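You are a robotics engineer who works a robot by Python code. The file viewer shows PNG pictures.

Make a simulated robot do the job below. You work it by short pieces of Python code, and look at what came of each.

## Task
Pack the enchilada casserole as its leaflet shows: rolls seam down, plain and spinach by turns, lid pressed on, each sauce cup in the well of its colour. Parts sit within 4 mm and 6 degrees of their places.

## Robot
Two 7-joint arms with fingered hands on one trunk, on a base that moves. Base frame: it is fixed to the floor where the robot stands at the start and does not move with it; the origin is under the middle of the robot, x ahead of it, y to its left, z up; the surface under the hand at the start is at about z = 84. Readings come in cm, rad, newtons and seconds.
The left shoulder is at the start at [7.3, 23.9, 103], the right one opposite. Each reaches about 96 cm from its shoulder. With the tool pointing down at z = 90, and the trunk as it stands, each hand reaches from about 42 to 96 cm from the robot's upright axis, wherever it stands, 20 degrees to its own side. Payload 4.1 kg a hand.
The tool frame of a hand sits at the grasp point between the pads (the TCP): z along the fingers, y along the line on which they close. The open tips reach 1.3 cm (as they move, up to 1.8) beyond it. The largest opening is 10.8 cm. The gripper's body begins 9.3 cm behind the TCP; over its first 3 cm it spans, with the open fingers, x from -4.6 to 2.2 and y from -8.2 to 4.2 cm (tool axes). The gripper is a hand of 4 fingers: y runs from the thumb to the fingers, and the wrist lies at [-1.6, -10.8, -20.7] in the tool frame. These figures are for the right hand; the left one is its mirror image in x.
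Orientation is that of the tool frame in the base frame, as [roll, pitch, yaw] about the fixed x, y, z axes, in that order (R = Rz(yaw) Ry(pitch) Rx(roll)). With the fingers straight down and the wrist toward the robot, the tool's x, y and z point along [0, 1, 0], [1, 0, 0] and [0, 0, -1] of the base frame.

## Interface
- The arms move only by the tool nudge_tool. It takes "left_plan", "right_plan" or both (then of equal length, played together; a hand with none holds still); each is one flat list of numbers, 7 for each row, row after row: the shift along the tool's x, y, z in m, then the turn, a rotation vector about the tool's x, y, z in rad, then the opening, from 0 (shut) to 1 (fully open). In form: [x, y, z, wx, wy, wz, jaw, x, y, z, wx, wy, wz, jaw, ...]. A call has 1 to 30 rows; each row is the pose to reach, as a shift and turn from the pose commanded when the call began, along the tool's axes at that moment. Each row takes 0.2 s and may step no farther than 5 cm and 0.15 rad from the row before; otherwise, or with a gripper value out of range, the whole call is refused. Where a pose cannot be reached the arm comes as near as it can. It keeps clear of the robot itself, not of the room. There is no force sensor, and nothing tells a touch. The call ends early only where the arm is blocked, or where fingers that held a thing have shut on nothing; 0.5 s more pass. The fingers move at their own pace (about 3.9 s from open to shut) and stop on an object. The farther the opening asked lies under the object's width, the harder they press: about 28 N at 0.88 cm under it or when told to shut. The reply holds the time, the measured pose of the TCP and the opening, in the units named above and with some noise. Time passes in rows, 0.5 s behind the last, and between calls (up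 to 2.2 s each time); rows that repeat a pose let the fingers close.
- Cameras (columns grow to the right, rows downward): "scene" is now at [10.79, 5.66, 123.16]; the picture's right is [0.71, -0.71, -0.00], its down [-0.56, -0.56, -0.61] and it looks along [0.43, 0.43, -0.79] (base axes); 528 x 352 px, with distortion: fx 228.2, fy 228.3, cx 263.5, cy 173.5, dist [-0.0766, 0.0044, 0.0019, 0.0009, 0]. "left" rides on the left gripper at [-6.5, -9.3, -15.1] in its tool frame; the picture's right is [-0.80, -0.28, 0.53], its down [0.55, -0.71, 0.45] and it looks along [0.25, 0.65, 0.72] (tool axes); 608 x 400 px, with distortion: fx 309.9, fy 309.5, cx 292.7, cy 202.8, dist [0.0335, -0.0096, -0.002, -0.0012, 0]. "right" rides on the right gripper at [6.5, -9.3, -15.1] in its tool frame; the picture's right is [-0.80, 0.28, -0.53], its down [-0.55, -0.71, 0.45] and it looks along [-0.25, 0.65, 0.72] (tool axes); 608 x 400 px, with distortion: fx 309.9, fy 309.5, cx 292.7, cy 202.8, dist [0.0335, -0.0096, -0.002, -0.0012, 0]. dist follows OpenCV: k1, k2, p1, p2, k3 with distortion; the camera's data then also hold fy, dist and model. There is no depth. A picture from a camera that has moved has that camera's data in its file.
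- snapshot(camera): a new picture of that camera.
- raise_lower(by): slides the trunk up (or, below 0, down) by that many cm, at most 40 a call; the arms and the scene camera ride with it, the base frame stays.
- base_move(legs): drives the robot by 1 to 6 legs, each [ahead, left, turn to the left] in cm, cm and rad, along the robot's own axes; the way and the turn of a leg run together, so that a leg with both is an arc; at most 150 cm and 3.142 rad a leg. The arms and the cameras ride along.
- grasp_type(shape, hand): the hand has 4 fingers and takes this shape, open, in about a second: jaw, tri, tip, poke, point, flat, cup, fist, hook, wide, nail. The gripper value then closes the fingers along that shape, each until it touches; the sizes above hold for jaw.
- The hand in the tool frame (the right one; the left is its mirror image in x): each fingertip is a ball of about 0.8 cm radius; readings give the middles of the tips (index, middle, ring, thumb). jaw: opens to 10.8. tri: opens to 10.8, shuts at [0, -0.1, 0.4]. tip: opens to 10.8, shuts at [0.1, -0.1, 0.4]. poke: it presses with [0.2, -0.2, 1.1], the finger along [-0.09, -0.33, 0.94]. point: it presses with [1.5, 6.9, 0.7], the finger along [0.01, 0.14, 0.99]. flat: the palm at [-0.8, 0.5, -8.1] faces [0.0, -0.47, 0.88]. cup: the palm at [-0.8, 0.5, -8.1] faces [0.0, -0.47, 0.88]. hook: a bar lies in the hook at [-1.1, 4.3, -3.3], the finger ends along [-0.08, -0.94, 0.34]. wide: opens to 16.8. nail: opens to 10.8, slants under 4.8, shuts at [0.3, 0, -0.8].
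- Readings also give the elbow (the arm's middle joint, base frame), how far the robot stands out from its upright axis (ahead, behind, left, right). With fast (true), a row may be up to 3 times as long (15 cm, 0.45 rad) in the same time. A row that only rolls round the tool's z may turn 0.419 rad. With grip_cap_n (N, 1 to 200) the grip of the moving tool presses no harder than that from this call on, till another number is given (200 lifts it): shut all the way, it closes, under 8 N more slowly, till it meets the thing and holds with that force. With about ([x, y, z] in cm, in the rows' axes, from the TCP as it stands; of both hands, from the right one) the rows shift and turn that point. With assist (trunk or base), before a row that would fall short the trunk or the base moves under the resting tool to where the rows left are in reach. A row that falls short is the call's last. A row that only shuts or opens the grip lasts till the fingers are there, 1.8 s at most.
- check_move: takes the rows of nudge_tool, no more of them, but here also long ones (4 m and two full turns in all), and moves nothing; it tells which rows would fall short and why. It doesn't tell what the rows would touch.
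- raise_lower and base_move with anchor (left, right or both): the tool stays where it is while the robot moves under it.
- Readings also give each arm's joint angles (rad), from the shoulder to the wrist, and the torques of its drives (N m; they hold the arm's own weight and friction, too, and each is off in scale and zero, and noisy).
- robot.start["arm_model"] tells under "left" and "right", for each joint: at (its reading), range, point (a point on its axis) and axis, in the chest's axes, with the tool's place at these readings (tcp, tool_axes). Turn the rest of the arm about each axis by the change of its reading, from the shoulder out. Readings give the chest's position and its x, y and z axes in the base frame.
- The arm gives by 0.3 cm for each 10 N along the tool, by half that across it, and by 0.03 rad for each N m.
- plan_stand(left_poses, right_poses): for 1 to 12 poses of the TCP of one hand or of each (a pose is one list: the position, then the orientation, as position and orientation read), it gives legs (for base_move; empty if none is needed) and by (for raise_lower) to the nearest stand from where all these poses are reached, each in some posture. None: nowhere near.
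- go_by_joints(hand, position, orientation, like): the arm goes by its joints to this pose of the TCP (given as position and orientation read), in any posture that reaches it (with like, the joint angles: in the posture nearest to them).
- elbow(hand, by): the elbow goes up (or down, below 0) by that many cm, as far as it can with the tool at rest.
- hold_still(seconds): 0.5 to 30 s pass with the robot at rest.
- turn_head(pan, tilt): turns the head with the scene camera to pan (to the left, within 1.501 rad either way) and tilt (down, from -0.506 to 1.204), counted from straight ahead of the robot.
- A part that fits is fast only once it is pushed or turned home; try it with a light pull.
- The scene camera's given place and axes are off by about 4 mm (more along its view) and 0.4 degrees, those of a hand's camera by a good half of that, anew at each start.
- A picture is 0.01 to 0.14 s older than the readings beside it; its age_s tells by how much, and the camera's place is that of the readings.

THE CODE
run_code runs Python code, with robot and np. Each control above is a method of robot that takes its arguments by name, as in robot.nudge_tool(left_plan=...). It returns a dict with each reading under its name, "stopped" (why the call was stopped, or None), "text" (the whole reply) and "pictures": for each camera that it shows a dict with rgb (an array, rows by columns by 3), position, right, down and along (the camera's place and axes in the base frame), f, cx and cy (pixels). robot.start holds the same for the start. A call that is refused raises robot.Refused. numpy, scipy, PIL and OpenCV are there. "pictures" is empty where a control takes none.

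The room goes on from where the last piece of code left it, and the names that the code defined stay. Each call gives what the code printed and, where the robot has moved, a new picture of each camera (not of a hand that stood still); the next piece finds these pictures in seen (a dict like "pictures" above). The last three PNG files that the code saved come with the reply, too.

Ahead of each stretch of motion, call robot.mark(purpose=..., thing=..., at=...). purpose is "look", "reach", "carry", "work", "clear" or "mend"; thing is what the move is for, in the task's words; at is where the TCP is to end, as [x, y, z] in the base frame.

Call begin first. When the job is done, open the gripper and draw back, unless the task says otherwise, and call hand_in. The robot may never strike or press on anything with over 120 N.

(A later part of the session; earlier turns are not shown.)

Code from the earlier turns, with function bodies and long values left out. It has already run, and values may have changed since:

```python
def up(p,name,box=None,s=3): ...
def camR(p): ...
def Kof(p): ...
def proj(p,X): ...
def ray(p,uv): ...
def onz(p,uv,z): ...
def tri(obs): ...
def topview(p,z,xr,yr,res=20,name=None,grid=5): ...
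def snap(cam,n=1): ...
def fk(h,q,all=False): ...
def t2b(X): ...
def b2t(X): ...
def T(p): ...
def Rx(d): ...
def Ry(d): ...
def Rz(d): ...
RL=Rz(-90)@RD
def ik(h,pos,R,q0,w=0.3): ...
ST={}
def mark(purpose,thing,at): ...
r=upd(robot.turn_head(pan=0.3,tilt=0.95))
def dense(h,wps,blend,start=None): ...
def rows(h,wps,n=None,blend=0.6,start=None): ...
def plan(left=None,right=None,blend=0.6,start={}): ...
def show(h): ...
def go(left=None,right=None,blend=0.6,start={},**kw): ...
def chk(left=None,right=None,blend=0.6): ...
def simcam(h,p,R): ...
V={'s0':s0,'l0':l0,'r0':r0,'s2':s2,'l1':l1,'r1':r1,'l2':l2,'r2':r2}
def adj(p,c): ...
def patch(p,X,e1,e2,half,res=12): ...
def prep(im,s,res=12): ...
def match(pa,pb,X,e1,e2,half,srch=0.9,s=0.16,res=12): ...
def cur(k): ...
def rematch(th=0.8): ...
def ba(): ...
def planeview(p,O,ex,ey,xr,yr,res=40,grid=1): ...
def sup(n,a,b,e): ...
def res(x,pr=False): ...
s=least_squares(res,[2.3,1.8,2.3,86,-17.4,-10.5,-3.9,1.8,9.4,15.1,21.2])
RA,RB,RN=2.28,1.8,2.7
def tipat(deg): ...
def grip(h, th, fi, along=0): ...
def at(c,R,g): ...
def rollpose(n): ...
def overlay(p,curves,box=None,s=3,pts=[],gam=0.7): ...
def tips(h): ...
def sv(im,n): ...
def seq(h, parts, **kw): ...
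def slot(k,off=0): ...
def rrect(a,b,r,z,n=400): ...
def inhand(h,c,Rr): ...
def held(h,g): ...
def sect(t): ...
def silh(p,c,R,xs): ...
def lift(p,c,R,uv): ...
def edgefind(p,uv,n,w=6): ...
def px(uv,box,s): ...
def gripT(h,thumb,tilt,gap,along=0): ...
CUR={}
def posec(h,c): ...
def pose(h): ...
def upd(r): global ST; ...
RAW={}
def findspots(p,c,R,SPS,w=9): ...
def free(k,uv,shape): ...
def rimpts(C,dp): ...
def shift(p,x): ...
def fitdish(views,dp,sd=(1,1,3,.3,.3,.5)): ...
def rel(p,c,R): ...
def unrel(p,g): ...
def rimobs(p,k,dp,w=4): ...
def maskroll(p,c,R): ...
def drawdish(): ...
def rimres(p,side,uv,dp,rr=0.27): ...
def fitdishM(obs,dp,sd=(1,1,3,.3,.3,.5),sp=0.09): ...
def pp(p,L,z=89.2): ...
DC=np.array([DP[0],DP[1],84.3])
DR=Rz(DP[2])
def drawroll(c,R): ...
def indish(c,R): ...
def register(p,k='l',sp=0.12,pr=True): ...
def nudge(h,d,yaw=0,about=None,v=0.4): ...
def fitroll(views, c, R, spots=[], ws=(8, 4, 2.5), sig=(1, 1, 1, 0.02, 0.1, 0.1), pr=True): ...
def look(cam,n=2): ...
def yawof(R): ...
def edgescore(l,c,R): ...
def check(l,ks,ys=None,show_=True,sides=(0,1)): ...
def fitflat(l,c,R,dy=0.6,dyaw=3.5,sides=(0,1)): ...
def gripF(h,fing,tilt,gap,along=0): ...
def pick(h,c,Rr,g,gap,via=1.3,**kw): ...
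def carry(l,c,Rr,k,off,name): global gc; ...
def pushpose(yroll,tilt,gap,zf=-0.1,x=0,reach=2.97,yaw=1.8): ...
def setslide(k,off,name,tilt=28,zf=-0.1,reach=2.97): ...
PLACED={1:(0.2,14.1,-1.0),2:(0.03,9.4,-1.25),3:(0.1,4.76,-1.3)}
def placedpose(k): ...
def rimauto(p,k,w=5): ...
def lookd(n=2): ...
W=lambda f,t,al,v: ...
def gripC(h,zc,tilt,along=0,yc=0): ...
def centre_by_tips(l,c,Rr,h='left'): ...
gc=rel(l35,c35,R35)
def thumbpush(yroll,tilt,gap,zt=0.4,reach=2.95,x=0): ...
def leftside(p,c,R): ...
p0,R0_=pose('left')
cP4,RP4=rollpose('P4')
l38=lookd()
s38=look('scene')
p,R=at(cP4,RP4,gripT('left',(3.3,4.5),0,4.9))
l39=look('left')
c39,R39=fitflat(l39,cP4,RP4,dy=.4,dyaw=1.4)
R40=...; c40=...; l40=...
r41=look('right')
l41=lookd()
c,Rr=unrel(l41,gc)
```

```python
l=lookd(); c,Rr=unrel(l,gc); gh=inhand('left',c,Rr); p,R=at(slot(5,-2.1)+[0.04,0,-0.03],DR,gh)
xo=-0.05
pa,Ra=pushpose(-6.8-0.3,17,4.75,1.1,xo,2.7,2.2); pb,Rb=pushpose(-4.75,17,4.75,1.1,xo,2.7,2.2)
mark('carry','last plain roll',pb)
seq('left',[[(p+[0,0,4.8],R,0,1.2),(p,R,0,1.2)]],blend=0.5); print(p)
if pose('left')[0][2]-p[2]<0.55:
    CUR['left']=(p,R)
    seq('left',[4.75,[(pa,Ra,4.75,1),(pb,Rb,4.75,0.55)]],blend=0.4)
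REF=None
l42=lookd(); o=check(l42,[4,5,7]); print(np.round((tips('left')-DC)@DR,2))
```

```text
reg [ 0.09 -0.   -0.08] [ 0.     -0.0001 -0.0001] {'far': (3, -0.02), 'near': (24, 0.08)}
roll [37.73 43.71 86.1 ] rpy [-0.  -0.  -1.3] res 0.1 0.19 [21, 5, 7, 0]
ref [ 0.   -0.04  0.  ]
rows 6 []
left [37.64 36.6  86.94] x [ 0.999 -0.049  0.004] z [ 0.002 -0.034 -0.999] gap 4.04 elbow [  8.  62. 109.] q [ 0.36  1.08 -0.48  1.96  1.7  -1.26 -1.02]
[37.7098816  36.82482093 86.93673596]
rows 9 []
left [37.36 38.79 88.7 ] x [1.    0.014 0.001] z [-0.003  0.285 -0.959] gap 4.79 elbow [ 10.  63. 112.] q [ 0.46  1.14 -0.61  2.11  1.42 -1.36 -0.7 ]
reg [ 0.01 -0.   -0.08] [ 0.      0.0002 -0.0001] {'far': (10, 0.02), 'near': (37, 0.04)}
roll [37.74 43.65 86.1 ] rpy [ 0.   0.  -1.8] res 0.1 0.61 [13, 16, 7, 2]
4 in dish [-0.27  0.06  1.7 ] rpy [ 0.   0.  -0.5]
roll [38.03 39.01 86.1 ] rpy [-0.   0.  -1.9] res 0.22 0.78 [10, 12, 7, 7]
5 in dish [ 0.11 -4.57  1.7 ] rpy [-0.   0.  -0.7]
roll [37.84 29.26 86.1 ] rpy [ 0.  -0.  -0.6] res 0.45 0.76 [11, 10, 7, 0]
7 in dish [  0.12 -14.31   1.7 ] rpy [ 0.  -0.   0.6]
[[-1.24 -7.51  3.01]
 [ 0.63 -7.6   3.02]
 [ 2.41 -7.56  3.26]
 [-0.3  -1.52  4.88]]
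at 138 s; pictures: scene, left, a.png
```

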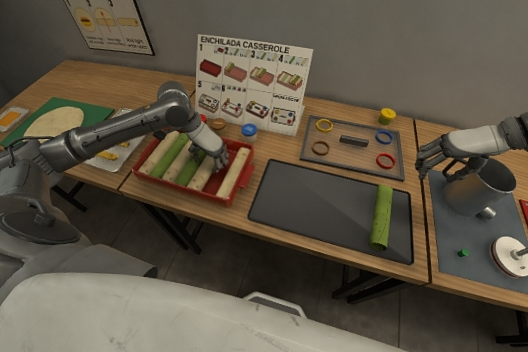

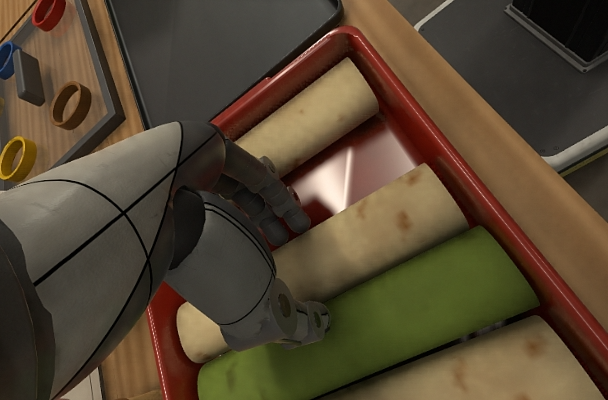

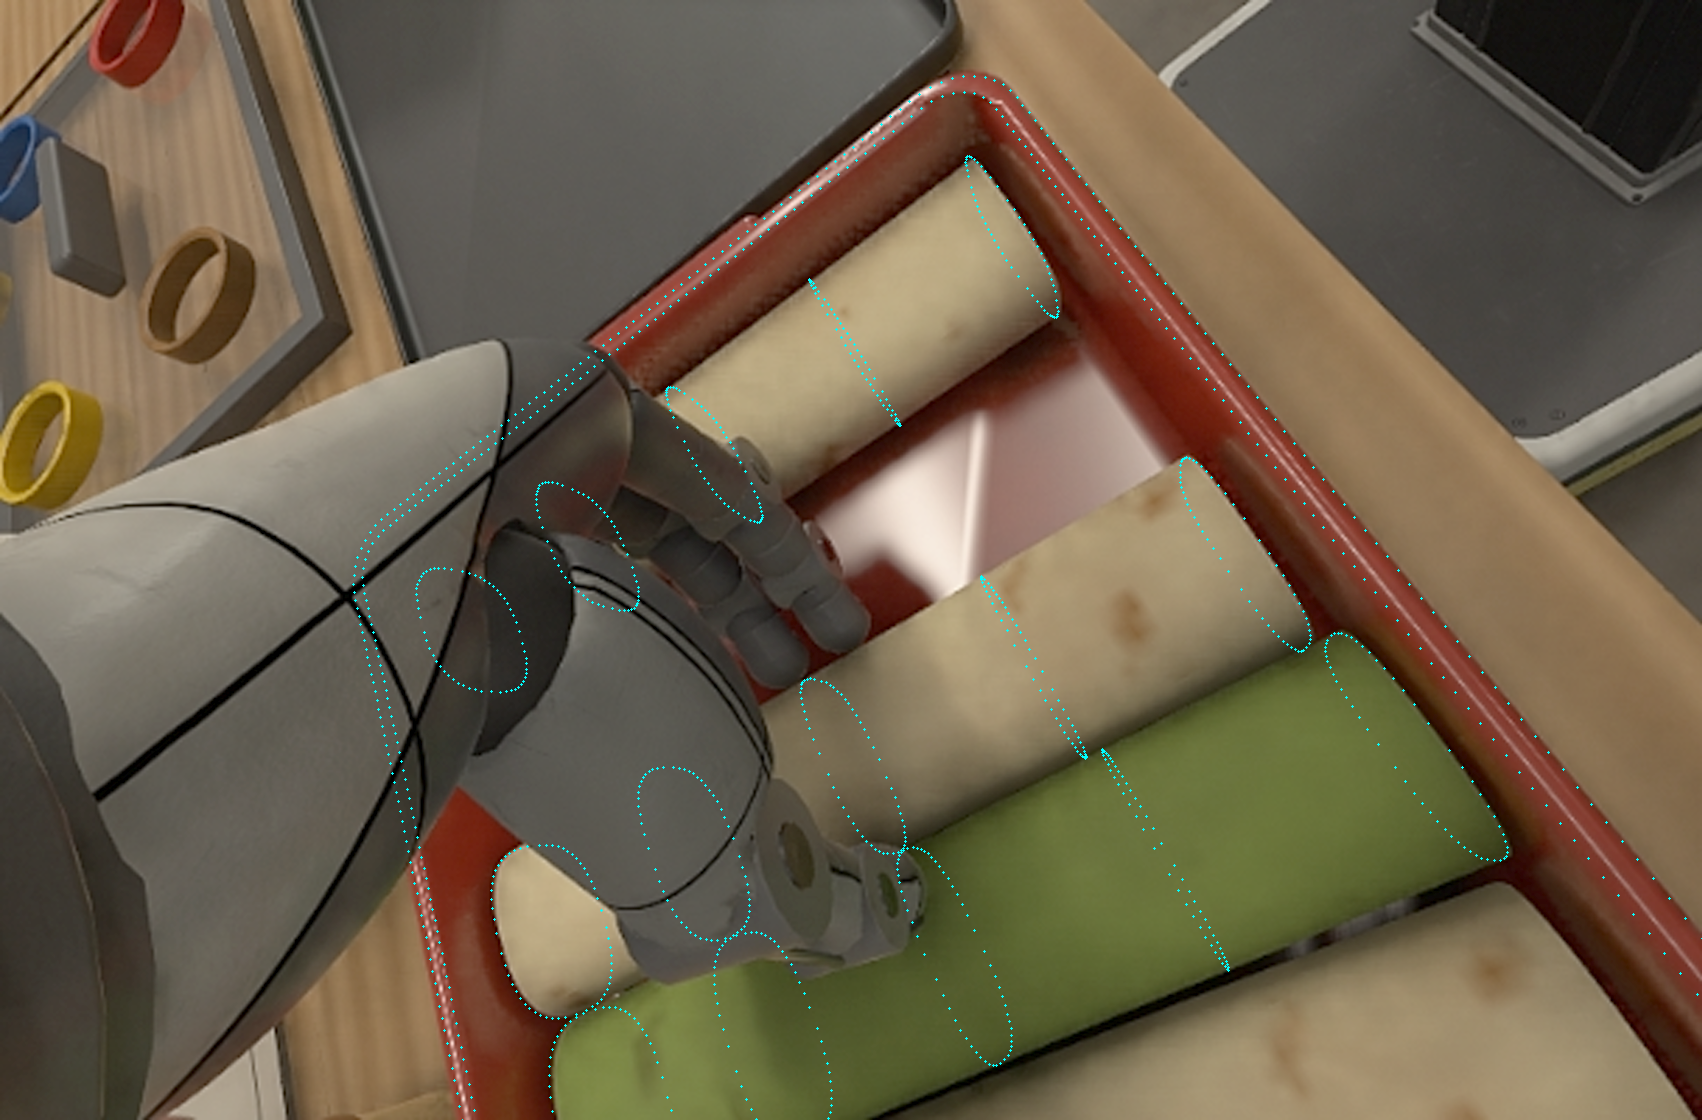

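```python
import inspect
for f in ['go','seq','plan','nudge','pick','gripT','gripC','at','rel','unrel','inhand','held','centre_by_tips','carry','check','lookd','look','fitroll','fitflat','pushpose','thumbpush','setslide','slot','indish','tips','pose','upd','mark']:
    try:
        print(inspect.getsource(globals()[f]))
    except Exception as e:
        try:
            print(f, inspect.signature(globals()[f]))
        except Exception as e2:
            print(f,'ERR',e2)
```

```text
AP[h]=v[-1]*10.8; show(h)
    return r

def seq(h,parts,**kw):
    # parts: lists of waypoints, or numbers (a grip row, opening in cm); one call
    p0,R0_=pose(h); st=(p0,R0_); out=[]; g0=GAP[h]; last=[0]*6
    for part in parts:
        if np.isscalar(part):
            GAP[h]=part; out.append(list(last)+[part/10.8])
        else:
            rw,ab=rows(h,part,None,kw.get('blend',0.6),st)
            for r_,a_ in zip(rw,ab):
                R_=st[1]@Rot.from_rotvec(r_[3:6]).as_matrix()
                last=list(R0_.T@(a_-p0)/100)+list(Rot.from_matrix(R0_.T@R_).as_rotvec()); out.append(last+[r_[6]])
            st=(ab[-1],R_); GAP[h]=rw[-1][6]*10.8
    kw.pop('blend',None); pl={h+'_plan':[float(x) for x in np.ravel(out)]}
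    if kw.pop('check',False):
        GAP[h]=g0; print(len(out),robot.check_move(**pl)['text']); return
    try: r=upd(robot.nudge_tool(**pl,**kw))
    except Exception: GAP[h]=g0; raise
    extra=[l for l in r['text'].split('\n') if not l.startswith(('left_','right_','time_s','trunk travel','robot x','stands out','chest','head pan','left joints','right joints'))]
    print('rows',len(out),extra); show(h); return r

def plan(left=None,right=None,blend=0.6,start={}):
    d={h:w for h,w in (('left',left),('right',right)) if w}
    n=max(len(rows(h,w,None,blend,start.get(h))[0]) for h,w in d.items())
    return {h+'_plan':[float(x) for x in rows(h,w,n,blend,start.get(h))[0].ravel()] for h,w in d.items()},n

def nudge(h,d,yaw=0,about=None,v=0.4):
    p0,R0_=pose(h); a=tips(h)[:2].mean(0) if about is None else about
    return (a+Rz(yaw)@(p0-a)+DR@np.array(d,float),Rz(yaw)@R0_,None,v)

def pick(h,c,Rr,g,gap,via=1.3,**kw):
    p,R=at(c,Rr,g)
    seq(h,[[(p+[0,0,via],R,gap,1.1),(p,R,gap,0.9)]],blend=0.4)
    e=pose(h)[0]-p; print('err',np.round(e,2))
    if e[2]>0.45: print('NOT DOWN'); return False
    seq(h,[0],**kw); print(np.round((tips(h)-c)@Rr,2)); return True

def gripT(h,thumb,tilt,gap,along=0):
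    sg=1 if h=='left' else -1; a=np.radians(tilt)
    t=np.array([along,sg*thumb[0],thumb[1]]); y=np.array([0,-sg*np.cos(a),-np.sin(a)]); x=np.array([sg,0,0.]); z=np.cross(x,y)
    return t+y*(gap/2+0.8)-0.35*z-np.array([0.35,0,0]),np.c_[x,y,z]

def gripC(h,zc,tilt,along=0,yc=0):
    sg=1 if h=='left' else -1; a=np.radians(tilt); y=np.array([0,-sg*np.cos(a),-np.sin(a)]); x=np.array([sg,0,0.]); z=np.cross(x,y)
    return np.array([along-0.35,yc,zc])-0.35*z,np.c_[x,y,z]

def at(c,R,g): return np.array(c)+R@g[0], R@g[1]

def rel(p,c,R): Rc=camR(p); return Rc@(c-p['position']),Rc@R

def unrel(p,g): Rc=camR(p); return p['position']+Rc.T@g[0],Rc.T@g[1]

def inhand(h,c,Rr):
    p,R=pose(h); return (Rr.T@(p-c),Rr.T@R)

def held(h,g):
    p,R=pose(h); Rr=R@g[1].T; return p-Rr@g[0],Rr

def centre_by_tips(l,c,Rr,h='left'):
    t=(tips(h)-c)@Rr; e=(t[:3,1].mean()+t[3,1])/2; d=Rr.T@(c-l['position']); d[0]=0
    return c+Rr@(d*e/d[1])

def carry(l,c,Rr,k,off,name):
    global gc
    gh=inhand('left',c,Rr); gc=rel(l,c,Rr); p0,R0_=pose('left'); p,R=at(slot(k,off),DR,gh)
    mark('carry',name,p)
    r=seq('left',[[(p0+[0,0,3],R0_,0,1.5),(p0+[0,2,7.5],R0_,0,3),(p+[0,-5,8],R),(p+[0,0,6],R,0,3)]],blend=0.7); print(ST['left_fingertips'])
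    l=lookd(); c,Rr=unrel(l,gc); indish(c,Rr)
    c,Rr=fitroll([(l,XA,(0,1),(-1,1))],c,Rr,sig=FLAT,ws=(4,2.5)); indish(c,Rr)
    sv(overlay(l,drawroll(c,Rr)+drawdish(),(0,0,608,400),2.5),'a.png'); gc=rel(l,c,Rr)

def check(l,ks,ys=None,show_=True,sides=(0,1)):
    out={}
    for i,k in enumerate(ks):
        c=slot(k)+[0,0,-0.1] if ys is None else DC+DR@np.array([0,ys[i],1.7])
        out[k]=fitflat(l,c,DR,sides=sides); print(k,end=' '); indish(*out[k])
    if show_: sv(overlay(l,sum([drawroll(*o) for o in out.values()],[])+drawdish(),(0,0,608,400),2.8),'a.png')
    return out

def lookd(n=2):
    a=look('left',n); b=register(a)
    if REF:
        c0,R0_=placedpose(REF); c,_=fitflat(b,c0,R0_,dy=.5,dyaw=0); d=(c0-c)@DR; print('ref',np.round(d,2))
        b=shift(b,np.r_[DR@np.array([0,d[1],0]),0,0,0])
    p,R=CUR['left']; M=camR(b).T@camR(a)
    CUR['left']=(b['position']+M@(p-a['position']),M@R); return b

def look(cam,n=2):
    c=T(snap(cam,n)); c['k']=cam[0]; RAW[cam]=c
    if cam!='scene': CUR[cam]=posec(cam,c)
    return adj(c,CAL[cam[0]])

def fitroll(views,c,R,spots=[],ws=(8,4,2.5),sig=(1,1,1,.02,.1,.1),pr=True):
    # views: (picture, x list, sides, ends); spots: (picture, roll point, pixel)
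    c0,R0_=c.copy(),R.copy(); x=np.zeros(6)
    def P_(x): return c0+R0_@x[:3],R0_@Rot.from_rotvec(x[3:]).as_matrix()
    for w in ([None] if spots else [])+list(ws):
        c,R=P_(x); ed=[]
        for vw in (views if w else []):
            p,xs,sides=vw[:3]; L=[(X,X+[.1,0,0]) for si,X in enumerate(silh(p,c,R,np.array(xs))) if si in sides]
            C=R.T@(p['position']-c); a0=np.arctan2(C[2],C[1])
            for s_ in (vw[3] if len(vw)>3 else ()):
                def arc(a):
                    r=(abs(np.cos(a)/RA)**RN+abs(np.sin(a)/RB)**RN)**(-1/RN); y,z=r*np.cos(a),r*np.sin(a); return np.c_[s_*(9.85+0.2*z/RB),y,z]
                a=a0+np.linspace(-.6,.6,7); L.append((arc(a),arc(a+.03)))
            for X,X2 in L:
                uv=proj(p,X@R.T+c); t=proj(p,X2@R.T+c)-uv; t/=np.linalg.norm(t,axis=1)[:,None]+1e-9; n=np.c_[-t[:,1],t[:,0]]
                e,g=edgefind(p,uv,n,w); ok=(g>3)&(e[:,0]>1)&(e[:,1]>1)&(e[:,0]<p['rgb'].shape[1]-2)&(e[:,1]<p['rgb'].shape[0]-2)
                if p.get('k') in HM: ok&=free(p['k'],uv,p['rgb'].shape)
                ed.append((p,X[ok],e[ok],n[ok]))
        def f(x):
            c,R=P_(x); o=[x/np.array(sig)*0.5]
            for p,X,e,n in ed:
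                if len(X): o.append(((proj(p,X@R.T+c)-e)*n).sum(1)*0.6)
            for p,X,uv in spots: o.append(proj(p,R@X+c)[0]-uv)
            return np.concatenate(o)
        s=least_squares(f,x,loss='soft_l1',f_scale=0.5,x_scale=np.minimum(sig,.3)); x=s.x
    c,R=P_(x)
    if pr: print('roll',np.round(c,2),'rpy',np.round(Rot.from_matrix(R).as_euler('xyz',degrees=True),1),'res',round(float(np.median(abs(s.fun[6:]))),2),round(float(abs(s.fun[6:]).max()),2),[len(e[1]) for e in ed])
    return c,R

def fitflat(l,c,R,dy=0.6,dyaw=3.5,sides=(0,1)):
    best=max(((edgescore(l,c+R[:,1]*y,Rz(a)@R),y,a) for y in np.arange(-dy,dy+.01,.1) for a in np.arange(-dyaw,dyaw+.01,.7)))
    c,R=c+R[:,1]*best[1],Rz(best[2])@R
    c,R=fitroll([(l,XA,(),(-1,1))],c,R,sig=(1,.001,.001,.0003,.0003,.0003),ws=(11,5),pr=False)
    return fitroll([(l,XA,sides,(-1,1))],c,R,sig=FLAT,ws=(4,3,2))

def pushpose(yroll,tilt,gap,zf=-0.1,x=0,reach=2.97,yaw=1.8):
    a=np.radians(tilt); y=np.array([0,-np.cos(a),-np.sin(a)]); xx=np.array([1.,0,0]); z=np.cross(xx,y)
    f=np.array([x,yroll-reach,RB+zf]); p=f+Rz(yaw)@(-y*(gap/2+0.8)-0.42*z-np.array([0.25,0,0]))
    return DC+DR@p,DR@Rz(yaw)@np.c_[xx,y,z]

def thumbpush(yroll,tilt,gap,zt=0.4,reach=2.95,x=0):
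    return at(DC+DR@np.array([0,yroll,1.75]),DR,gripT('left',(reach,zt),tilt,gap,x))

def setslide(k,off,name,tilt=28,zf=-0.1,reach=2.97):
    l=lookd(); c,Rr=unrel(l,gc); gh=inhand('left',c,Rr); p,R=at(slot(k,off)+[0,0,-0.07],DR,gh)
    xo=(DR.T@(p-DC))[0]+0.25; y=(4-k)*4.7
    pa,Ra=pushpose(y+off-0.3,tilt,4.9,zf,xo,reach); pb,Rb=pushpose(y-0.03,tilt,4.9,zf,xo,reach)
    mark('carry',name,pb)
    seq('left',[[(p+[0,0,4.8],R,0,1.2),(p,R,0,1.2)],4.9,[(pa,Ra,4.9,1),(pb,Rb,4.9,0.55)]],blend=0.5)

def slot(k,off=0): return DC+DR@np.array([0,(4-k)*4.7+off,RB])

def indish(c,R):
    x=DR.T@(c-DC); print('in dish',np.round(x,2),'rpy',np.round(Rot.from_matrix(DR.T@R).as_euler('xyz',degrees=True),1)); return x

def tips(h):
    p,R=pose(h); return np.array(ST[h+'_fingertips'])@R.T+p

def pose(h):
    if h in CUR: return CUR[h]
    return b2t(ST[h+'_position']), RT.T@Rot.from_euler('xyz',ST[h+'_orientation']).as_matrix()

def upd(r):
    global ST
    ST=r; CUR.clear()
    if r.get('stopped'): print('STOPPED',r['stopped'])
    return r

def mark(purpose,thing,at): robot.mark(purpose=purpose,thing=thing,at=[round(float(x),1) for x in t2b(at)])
at 138 s; pictures: none, as the robot has not moved
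```

```python
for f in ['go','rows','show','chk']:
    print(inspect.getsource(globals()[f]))
l=lookd(3)
o=check(l,[1,2,3,4,5,7])
print(np.round((tips('left')-DC)@DR,2))
s=look('scene'); sv(up(s['rgb'],2.5) if 'up' in globals() else s['rgb'],'b.png')
r=look('right'); sv(up(r['rgb'],2),'c.png')
```

```text
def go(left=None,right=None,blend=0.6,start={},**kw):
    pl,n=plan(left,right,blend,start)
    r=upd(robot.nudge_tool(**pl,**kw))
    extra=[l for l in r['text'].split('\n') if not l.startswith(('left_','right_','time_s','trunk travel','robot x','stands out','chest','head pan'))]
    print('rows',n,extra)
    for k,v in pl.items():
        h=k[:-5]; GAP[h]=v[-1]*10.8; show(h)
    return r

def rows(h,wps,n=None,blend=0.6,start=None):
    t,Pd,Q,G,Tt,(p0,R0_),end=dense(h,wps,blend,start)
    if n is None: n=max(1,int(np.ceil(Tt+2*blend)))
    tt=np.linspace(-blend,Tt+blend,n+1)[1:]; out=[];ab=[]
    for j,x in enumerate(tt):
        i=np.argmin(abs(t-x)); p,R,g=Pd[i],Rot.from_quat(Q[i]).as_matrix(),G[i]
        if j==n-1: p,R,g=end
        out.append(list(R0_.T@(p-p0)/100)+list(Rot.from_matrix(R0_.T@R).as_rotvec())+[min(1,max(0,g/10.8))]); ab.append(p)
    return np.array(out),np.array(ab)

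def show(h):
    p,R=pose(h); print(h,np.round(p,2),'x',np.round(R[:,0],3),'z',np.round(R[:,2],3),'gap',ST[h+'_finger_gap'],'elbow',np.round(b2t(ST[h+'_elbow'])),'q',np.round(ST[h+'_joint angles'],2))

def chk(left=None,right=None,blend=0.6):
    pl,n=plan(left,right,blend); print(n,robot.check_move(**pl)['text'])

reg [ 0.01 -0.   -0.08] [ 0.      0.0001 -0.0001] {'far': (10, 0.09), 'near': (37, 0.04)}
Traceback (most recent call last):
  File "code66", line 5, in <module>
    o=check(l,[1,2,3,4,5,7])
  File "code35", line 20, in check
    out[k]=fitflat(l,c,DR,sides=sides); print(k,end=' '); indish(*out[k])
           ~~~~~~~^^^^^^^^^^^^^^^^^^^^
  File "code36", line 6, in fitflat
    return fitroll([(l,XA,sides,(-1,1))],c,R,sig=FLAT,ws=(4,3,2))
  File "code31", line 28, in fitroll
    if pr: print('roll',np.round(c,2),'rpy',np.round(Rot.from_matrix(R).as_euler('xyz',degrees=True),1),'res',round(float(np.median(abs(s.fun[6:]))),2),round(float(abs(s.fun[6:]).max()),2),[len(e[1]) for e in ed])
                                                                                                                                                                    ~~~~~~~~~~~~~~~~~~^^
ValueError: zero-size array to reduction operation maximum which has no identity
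at 138 s; pictures: none, as the robot has not moved
```

```python
o=check(l,[3,4,5,7])
print(np.round((tips('left')-DC)@DR,2))
s=look('scene'); sv(up(s['rgb'],2.5),'b.png')
r=look('right'); sv(up(r['rgb'],2),'c.png')
```

```text
roll [38.21 48.31 86.1 ] rpy [ 0.   0.  -3.5] res 0.24 0.75 [16, 0, 7, 0]
3 in dish [0.09 4.74 1.7 ] rpy [ 0.   0.  -2.3]
roll [37.74 43.65 86.1 ] rpy [ 0.   0.  -1.7] res 0.1 0.61 [13, 16, 7, 2]
4 in dish [-0.27  0.07  1.7 ] rpy [ 0.   0.  -0.5]
roll [38.03 39.   86.1 ] rpy [-0.   0.  -1.9] res 0.22 0.75 [10, 12, 7, 7]
5 in dish [ 0.11 -4.57  1.7 ] rpy [-0.   0.  -0.7]
roll [37.83 29.26 86.1 ] rpy [ 0.  -0.  -0.6] res 0.45 0.64 [11, 10, 7, 0]
7 in dish [  0.12 -14.31   1.7 ] rpy [ 0.  -0.   0.6]
[[-1.24 -7.51  3.01]
 [ 0.63 -7.6   3.02]
 [ 2.41 -7.56  3.27]
 [-0.3  -1.52  4.89]]
Traceback (most recent call last):
  File "code67", line 4, in <module>
    s=look('scene'); sv(up(s['rgb'],2.5),'b.png')
                        ~~^^^^^^^^^^^^^^
  File "code1", line 13, in up
    Image.fromarray(im).save(name)
    ~~~~~~~~~~~~~~~~~~~~~~~~^^^^^^
ValueError: unknown file extension:
at 138 s; pictures: a.png
```

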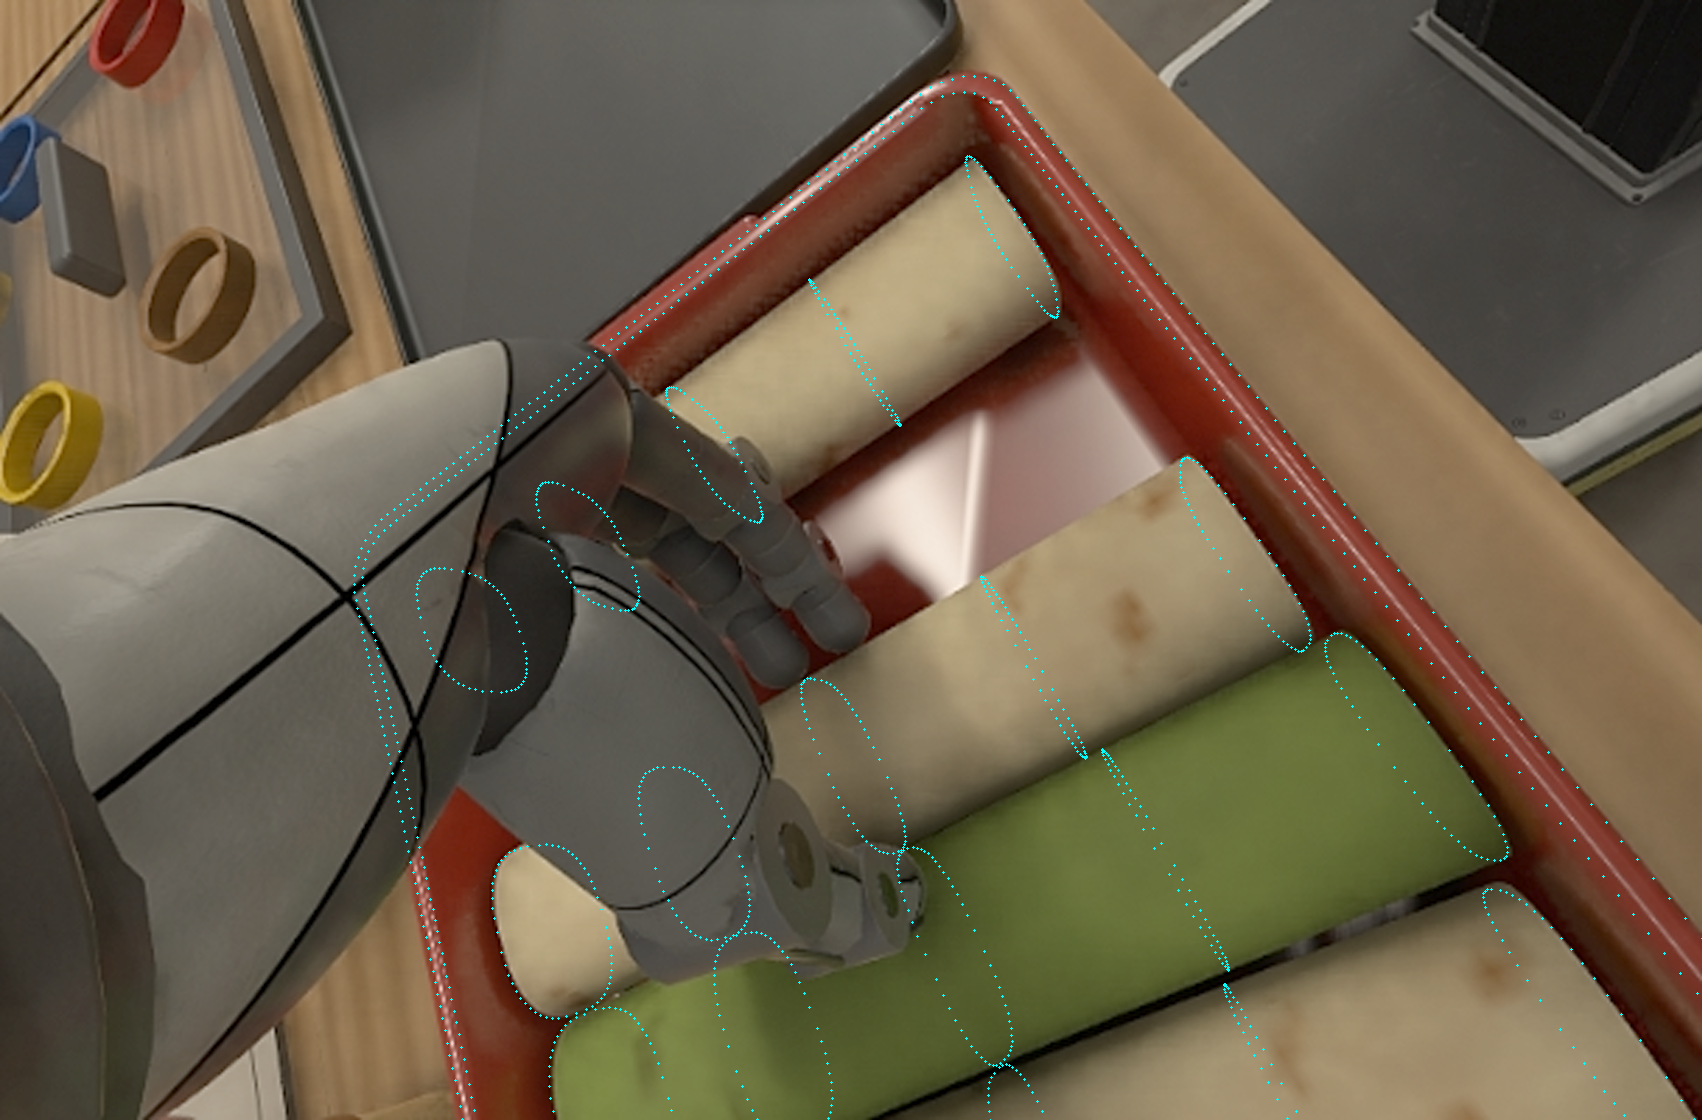

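```python
print(PLACED)
l=lookd(3)
w1=nudge('left',(0,-0.2,2.3),v=1.5); w2=nudge('left',(0,7.6,2.3),v=3); w3=nudge('left',(0,7.6,1.15),v=0.6); w4=nudge('left',(0.42,7.6,1.15),v=0.2)
mark('mend','spinach roll 4',w4[0])
seq('left',[[w1,w2,w3],[w4]],blend=0.5)
l=lookd(3); o=check(l,[3,4,5]); print(np.round((tips('left')-DC)@DR,2))
```

```text
{1: (0.2, 14.1, -1.0), 2: (0.03, 9.4, -1.25), 3: (0.1, 4.76, -1.3), 4: (-0.28, 0.08, -0.2), 7: (0.1, -14.02, 1.1)}
reg [ 0.01 -0.   -0.08] [ 0.      0.0001 -0.0001] {'far': (10, 0.1), 'near': (37, 0.04)}
rows 12 []
left [37.9  46.34 90.55] x [ 1.     0.014 -0.002] z [-0.006  0.274 -0.962] gap 4.55 elbow [  8.  65. 116.] q [ 0.42  1.25 -0.52  1.99  1.57 -1.36 -0.91]
reg [-0.01 -0.06 -0.14] [-0.0004  0.0003 -0.0006] {'far': (6, 0.21), 'near': (50, 0.1), 'right': (3, -0.04)}
roll [38.19 48.3  86.1 ] rpy [-0.   0.  -2.4] res 0.14 0.46 [15, 17, 7, 7]
3 in dish [0.07 4.73 1.7 ] rpy [-0.   0.  -1.2]
roll [37.79 43.59 86.1 ] rpy [-0.   0.  -2.2] res 0.14 0.28 [11, 16, 7, 0]
4 in dish [-0.23  0.01  1.7 ] rpy [-0.  0. -1.]
roll [38.06 38.66 86.1 ] rpy [-0.   0.   4.1] res 0.23 0.61 [5, 11, 7, 0]
5 in dish [ 0.15 -4.92  1.7 ] rpy [-0.   0.   5.3]
[[-0.76  0.21  4.91]
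 [ 1.04 -0.12  4.94]
 [ 2.89 -0.18  5.13]
 [ 0.09  5.85  6.68]]
at 141 s; pictures: scene, left, a.png
```

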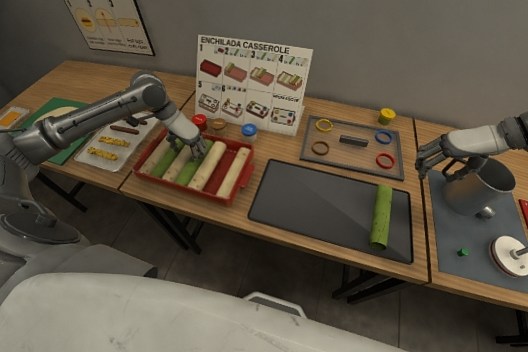

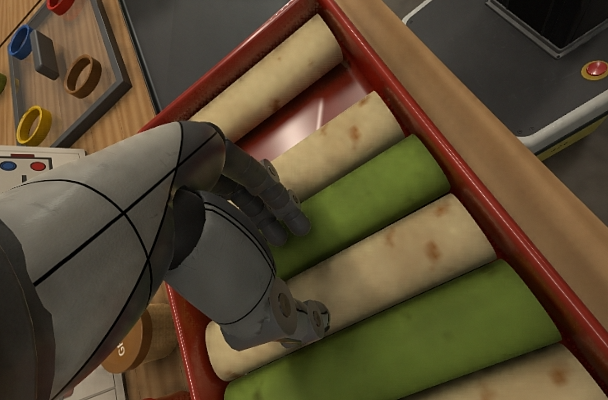

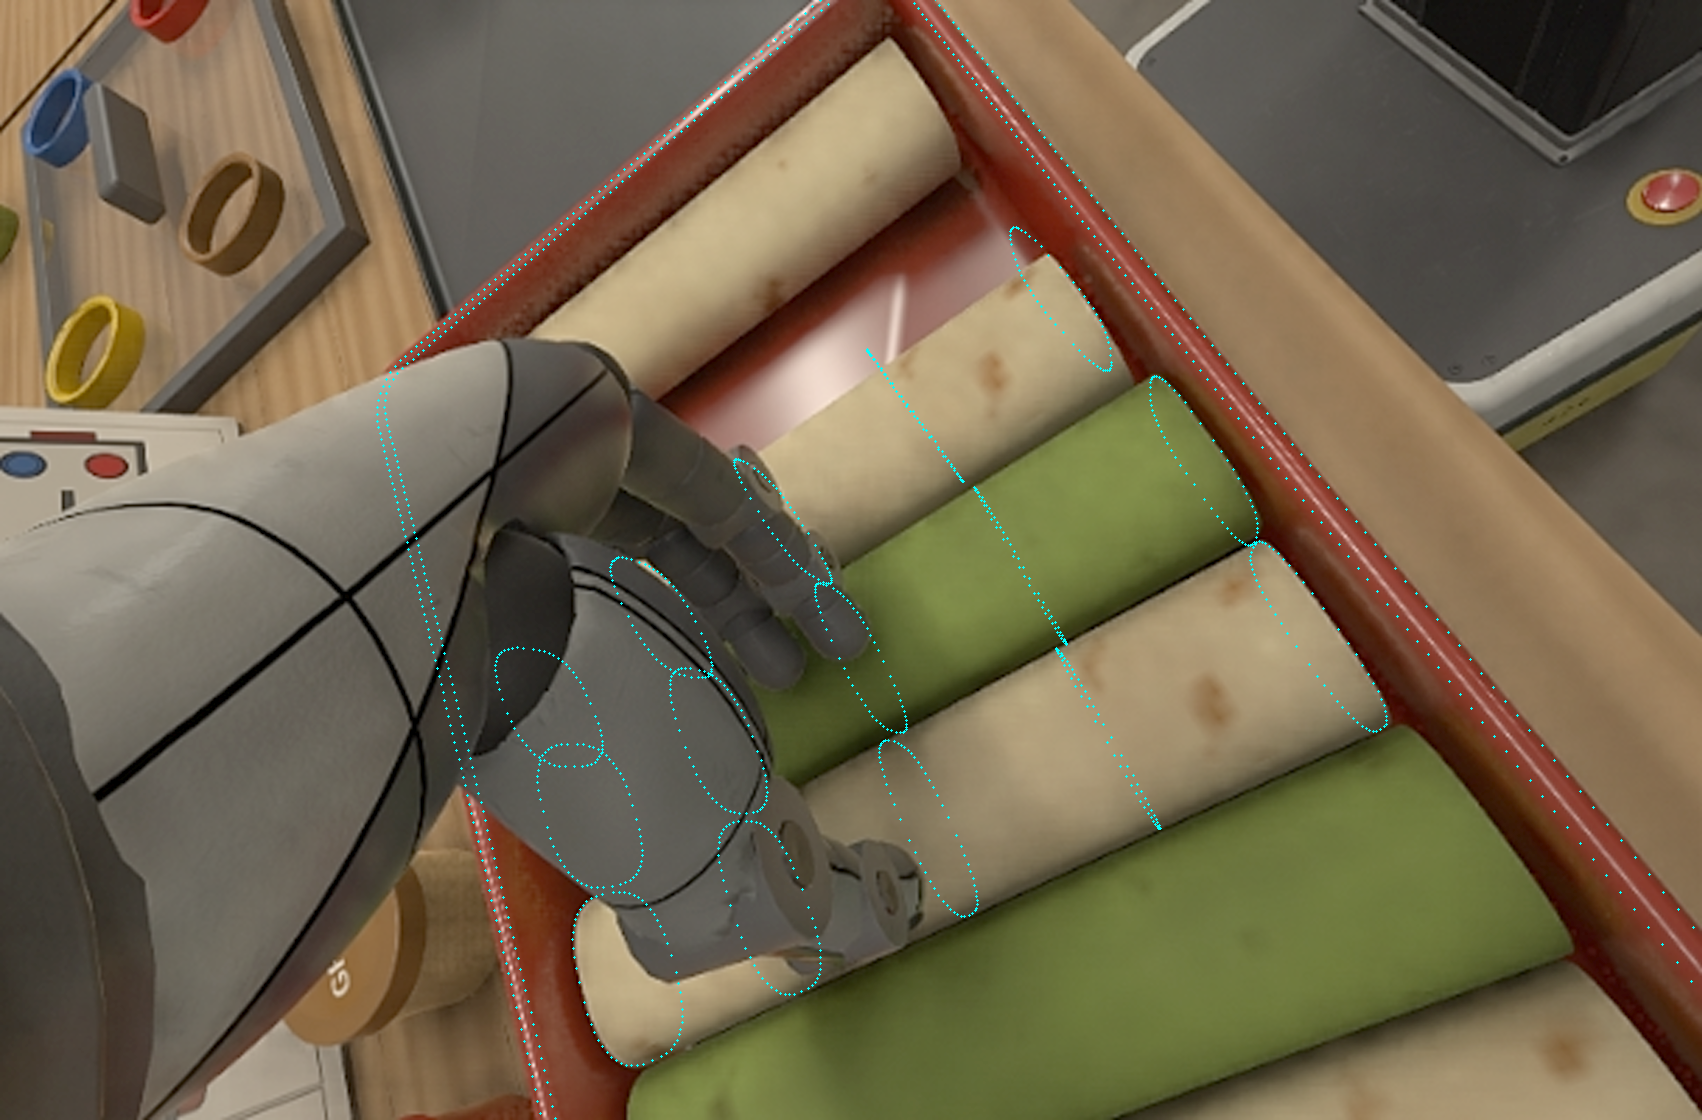

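```python
print(ST['text'])
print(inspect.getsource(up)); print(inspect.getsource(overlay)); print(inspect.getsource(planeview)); print(RA,RB,RN)
r=look('right',4)
sv(overlay(r,sum([drawroll(*placedpose(k)) for k in (1,2,3,4,7)],[])+drawdish(),(0,0,608,400),2.8,tips('left')),'a.png')
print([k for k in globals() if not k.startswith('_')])
```

```text
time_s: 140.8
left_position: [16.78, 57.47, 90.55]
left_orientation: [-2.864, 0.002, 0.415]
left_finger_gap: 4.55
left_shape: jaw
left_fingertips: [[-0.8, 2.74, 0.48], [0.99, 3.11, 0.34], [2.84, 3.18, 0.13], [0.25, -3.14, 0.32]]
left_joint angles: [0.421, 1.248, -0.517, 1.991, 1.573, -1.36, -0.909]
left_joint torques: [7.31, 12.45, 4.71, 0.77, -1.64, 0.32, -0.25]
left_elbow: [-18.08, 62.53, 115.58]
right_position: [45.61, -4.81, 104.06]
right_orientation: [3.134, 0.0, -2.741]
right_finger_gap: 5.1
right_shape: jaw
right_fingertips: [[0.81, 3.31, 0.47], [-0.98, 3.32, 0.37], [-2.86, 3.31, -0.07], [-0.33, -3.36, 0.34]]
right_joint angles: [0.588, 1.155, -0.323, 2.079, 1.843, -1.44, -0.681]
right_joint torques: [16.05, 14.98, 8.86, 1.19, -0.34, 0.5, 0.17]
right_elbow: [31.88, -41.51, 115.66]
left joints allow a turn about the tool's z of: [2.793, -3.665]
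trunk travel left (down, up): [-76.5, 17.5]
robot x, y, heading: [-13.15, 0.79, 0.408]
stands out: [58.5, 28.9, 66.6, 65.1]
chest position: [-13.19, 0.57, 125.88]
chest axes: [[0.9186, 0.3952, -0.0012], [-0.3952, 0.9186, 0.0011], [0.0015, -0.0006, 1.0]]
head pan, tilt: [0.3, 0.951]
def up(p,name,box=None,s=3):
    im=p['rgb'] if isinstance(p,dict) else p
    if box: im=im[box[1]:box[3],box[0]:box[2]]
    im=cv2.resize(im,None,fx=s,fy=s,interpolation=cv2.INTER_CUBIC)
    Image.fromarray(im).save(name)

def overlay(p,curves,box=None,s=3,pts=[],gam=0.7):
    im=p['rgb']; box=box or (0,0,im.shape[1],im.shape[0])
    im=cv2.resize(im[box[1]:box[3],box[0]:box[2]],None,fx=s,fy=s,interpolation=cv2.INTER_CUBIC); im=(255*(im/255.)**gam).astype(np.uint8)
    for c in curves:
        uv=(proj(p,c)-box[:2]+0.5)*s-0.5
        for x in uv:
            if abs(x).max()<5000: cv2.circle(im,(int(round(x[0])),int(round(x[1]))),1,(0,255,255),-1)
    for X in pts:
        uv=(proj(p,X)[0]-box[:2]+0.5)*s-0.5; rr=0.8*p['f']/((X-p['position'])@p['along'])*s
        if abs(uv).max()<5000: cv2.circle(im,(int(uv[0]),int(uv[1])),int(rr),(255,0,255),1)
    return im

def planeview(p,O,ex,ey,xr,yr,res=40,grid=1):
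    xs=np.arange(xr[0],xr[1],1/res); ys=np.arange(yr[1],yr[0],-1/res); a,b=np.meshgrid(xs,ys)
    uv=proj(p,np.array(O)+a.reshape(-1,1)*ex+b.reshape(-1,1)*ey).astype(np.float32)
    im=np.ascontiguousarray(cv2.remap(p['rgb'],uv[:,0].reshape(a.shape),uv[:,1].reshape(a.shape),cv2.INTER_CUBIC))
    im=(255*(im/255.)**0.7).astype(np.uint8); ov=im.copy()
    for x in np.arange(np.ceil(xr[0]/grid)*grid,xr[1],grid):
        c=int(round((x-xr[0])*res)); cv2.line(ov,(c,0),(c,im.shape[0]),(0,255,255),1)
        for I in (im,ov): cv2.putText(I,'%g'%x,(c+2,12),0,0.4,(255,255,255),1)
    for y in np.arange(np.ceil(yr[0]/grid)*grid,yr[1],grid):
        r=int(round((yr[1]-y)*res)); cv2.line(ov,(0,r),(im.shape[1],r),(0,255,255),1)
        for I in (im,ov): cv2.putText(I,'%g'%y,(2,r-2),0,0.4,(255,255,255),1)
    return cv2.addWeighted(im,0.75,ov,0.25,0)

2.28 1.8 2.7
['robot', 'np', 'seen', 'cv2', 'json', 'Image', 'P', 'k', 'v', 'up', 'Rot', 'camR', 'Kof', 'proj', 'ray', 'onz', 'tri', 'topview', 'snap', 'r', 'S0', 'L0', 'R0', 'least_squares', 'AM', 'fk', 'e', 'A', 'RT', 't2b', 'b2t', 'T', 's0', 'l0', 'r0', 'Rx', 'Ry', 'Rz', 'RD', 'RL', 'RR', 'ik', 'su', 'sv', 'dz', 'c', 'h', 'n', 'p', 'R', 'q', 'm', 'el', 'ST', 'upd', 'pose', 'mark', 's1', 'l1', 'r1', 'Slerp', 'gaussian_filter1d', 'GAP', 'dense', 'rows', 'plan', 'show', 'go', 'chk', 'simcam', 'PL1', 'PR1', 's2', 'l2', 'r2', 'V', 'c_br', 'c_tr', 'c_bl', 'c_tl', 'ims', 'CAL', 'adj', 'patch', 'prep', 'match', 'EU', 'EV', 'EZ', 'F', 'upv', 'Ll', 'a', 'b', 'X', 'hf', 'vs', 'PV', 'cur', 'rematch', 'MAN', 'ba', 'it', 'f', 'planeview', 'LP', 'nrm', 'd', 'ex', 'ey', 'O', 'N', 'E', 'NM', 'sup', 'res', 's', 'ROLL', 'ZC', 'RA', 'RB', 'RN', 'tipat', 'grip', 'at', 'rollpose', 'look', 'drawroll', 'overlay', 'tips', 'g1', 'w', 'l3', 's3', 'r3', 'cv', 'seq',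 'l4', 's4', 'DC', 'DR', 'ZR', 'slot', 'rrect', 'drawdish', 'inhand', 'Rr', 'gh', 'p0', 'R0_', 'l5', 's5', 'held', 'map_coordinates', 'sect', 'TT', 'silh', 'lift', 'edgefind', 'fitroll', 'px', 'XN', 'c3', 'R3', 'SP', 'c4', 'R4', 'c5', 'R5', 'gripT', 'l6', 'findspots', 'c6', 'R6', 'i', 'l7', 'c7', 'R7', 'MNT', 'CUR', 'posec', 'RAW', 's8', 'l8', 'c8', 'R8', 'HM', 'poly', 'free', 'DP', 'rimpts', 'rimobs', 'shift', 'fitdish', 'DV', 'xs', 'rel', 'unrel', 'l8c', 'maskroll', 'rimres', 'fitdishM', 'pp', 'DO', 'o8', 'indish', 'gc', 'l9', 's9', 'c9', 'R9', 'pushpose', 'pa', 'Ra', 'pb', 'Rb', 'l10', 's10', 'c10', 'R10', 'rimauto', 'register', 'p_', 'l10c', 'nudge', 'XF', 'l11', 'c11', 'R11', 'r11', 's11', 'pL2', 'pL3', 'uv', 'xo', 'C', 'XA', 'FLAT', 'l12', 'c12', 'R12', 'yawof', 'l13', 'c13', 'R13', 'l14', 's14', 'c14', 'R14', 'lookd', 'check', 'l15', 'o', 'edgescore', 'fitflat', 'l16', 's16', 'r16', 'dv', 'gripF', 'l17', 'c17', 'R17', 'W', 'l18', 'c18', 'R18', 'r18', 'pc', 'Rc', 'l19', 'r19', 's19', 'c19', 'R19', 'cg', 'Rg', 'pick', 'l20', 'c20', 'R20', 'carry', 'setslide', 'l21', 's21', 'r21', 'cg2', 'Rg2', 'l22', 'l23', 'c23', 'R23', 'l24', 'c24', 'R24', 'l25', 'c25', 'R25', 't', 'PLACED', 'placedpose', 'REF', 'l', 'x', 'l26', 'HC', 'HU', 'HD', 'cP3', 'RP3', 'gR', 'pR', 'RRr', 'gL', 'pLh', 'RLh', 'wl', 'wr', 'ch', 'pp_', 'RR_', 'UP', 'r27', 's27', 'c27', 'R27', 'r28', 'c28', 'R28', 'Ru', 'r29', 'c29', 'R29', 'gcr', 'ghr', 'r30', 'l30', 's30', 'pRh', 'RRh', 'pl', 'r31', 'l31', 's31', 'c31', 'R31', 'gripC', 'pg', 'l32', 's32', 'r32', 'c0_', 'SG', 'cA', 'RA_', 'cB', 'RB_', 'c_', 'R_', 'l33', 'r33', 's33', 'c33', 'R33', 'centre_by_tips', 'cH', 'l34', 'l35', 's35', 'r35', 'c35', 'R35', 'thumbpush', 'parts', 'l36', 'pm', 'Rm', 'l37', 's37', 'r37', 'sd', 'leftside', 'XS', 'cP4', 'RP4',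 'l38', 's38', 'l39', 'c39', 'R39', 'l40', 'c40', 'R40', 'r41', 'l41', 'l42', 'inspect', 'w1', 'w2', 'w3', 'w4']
at 141 s; pictures: a.png
```

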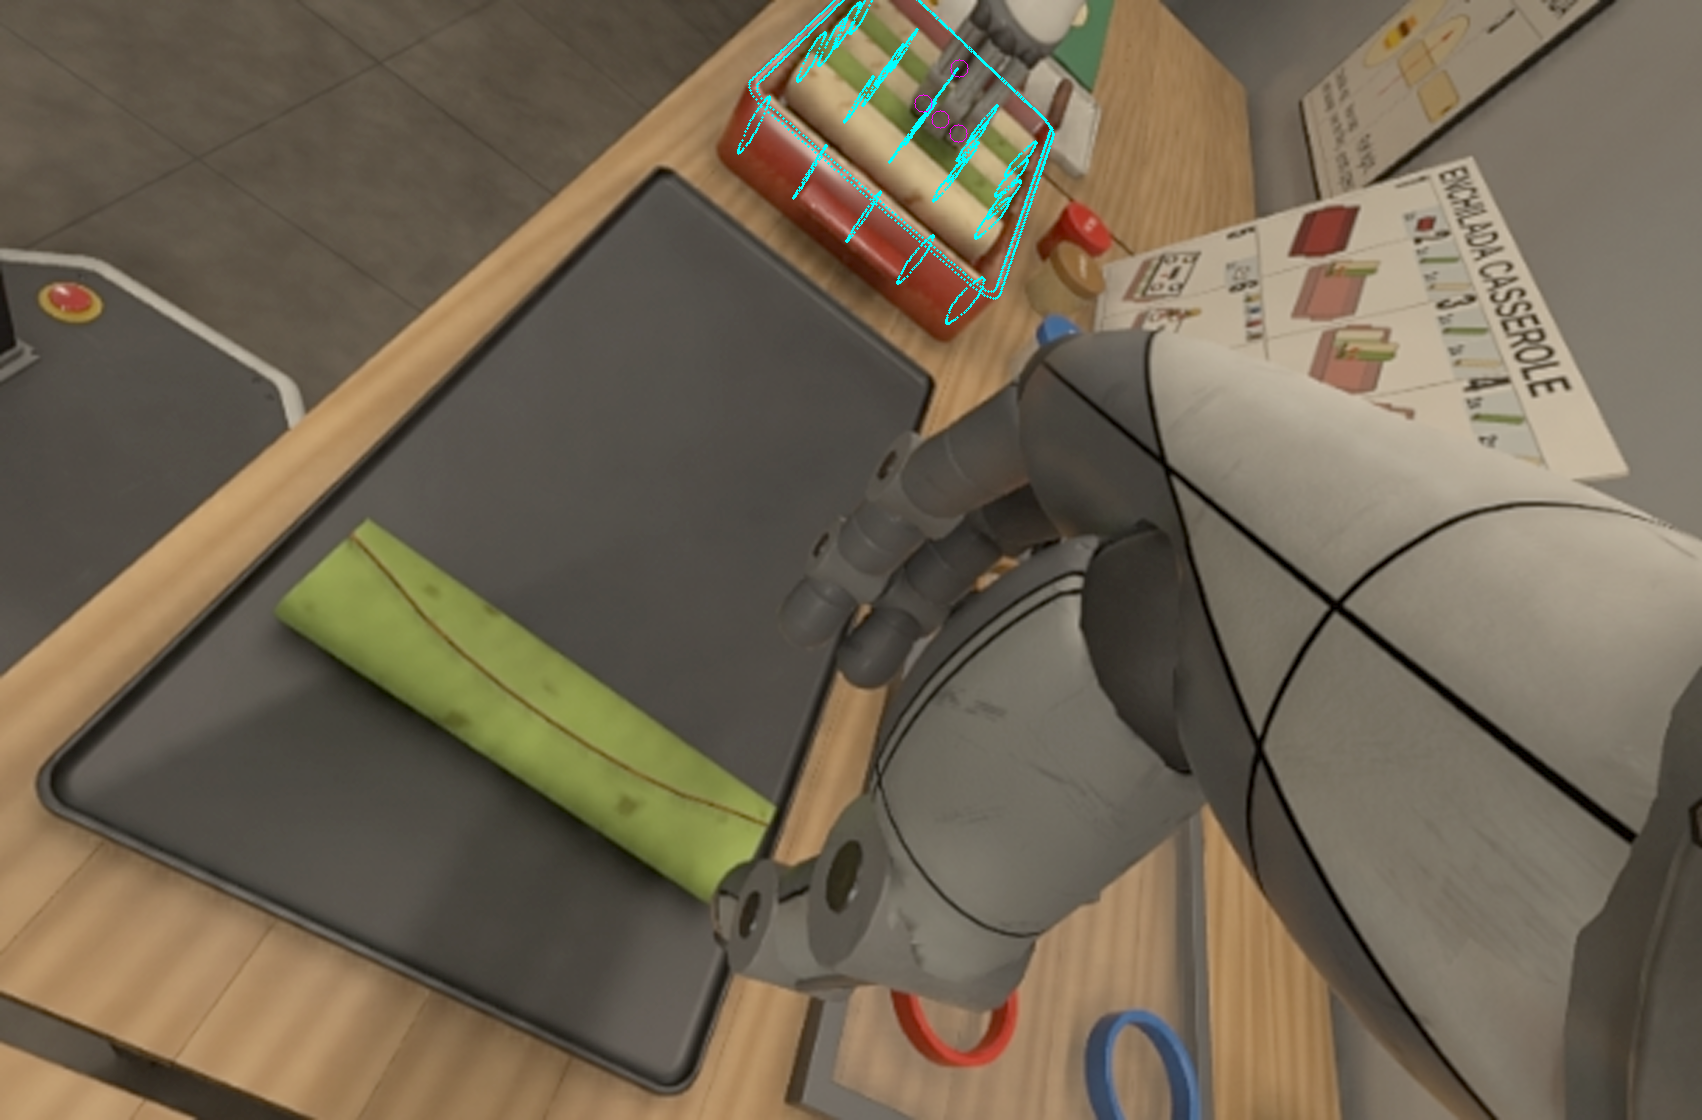

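```python
PLACED[5]=(0.11,-4.6,-0.7)
l=lookd(3)
w=nudge('left',(0.38,0,0.15),v=0.2)
mark('mend','spinach roll 4',w[0])
seq('left',[[w]],blend=0.3)
l=lookd(3); o=check(l,[2,3,4]); print(np.round((tips('left')-DC)@DR,2)); print(ST['left_joint torques'],ST['left_fingertips'])
```

```text
reg [-0.01 -0.06 -0.15] [-0.0004  0.0003 -0.0006] {'far': (6, 0.19), 'near': (50, 0.11), 'right': (3, -0.04)}
rows 3 []
left [38.34 46.35 90.65] x [ 1.     0.012 -0.004] z [-0.007  0.274 -0.962] gap 4.76 elbow [  8.  65. 116.] q [ 0.43  1.24 -0.52  1.98  1.57 -1.36 -0.91]
reg [-0.09 -0.02 -0.16] [-0.0001  0.0006 -0.0004] {'far': (8, 0.19), 'near': (48, 0.02), 'right': (3, -0.41)}
roll [38.23 52.94 86.1 ] rpy [-0.   0.  -2.7] res 0.4 0.69 [18, 11, 7, 0]
2 in dish [0.02 9.37 1.7 ] rpy [-0.   0.  -1.5]
roll [38.19 48.36 86.1 ] rpy [-0.   0.  -2.4] res 0.15 0.44 [16, 18, 7, 6]
3 in dish [0.08 4.79 1.7 ] rpy [-0.   0.  -1.2]
roll [37.82 43.64 86.1 ] rpy [ 0.   0.  -2.2] res 0.13 0.44 [11, 17, 7, 0]
4 in dish [-0.19  0.06  1.7 ] rpy [ 0.  0. -1.]
[[-0.51 -0.06  4.87]
 [ 1.32 -0.01  4.91]
 [ 3.28 -0.09  5.12]
 [ 0.49  5.95  6.69]]
[8.05, 11.99, 4.8, 1.64, -0.94, 0.68, -0.14] [[-0.95, 3.1, 0.41], [0.88, 3.1, 0.37], [2.84, 3.18, 0.13], [0.25, -3.14, 0.32]]
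at 142 s; pictures: scene, left, a.png
```

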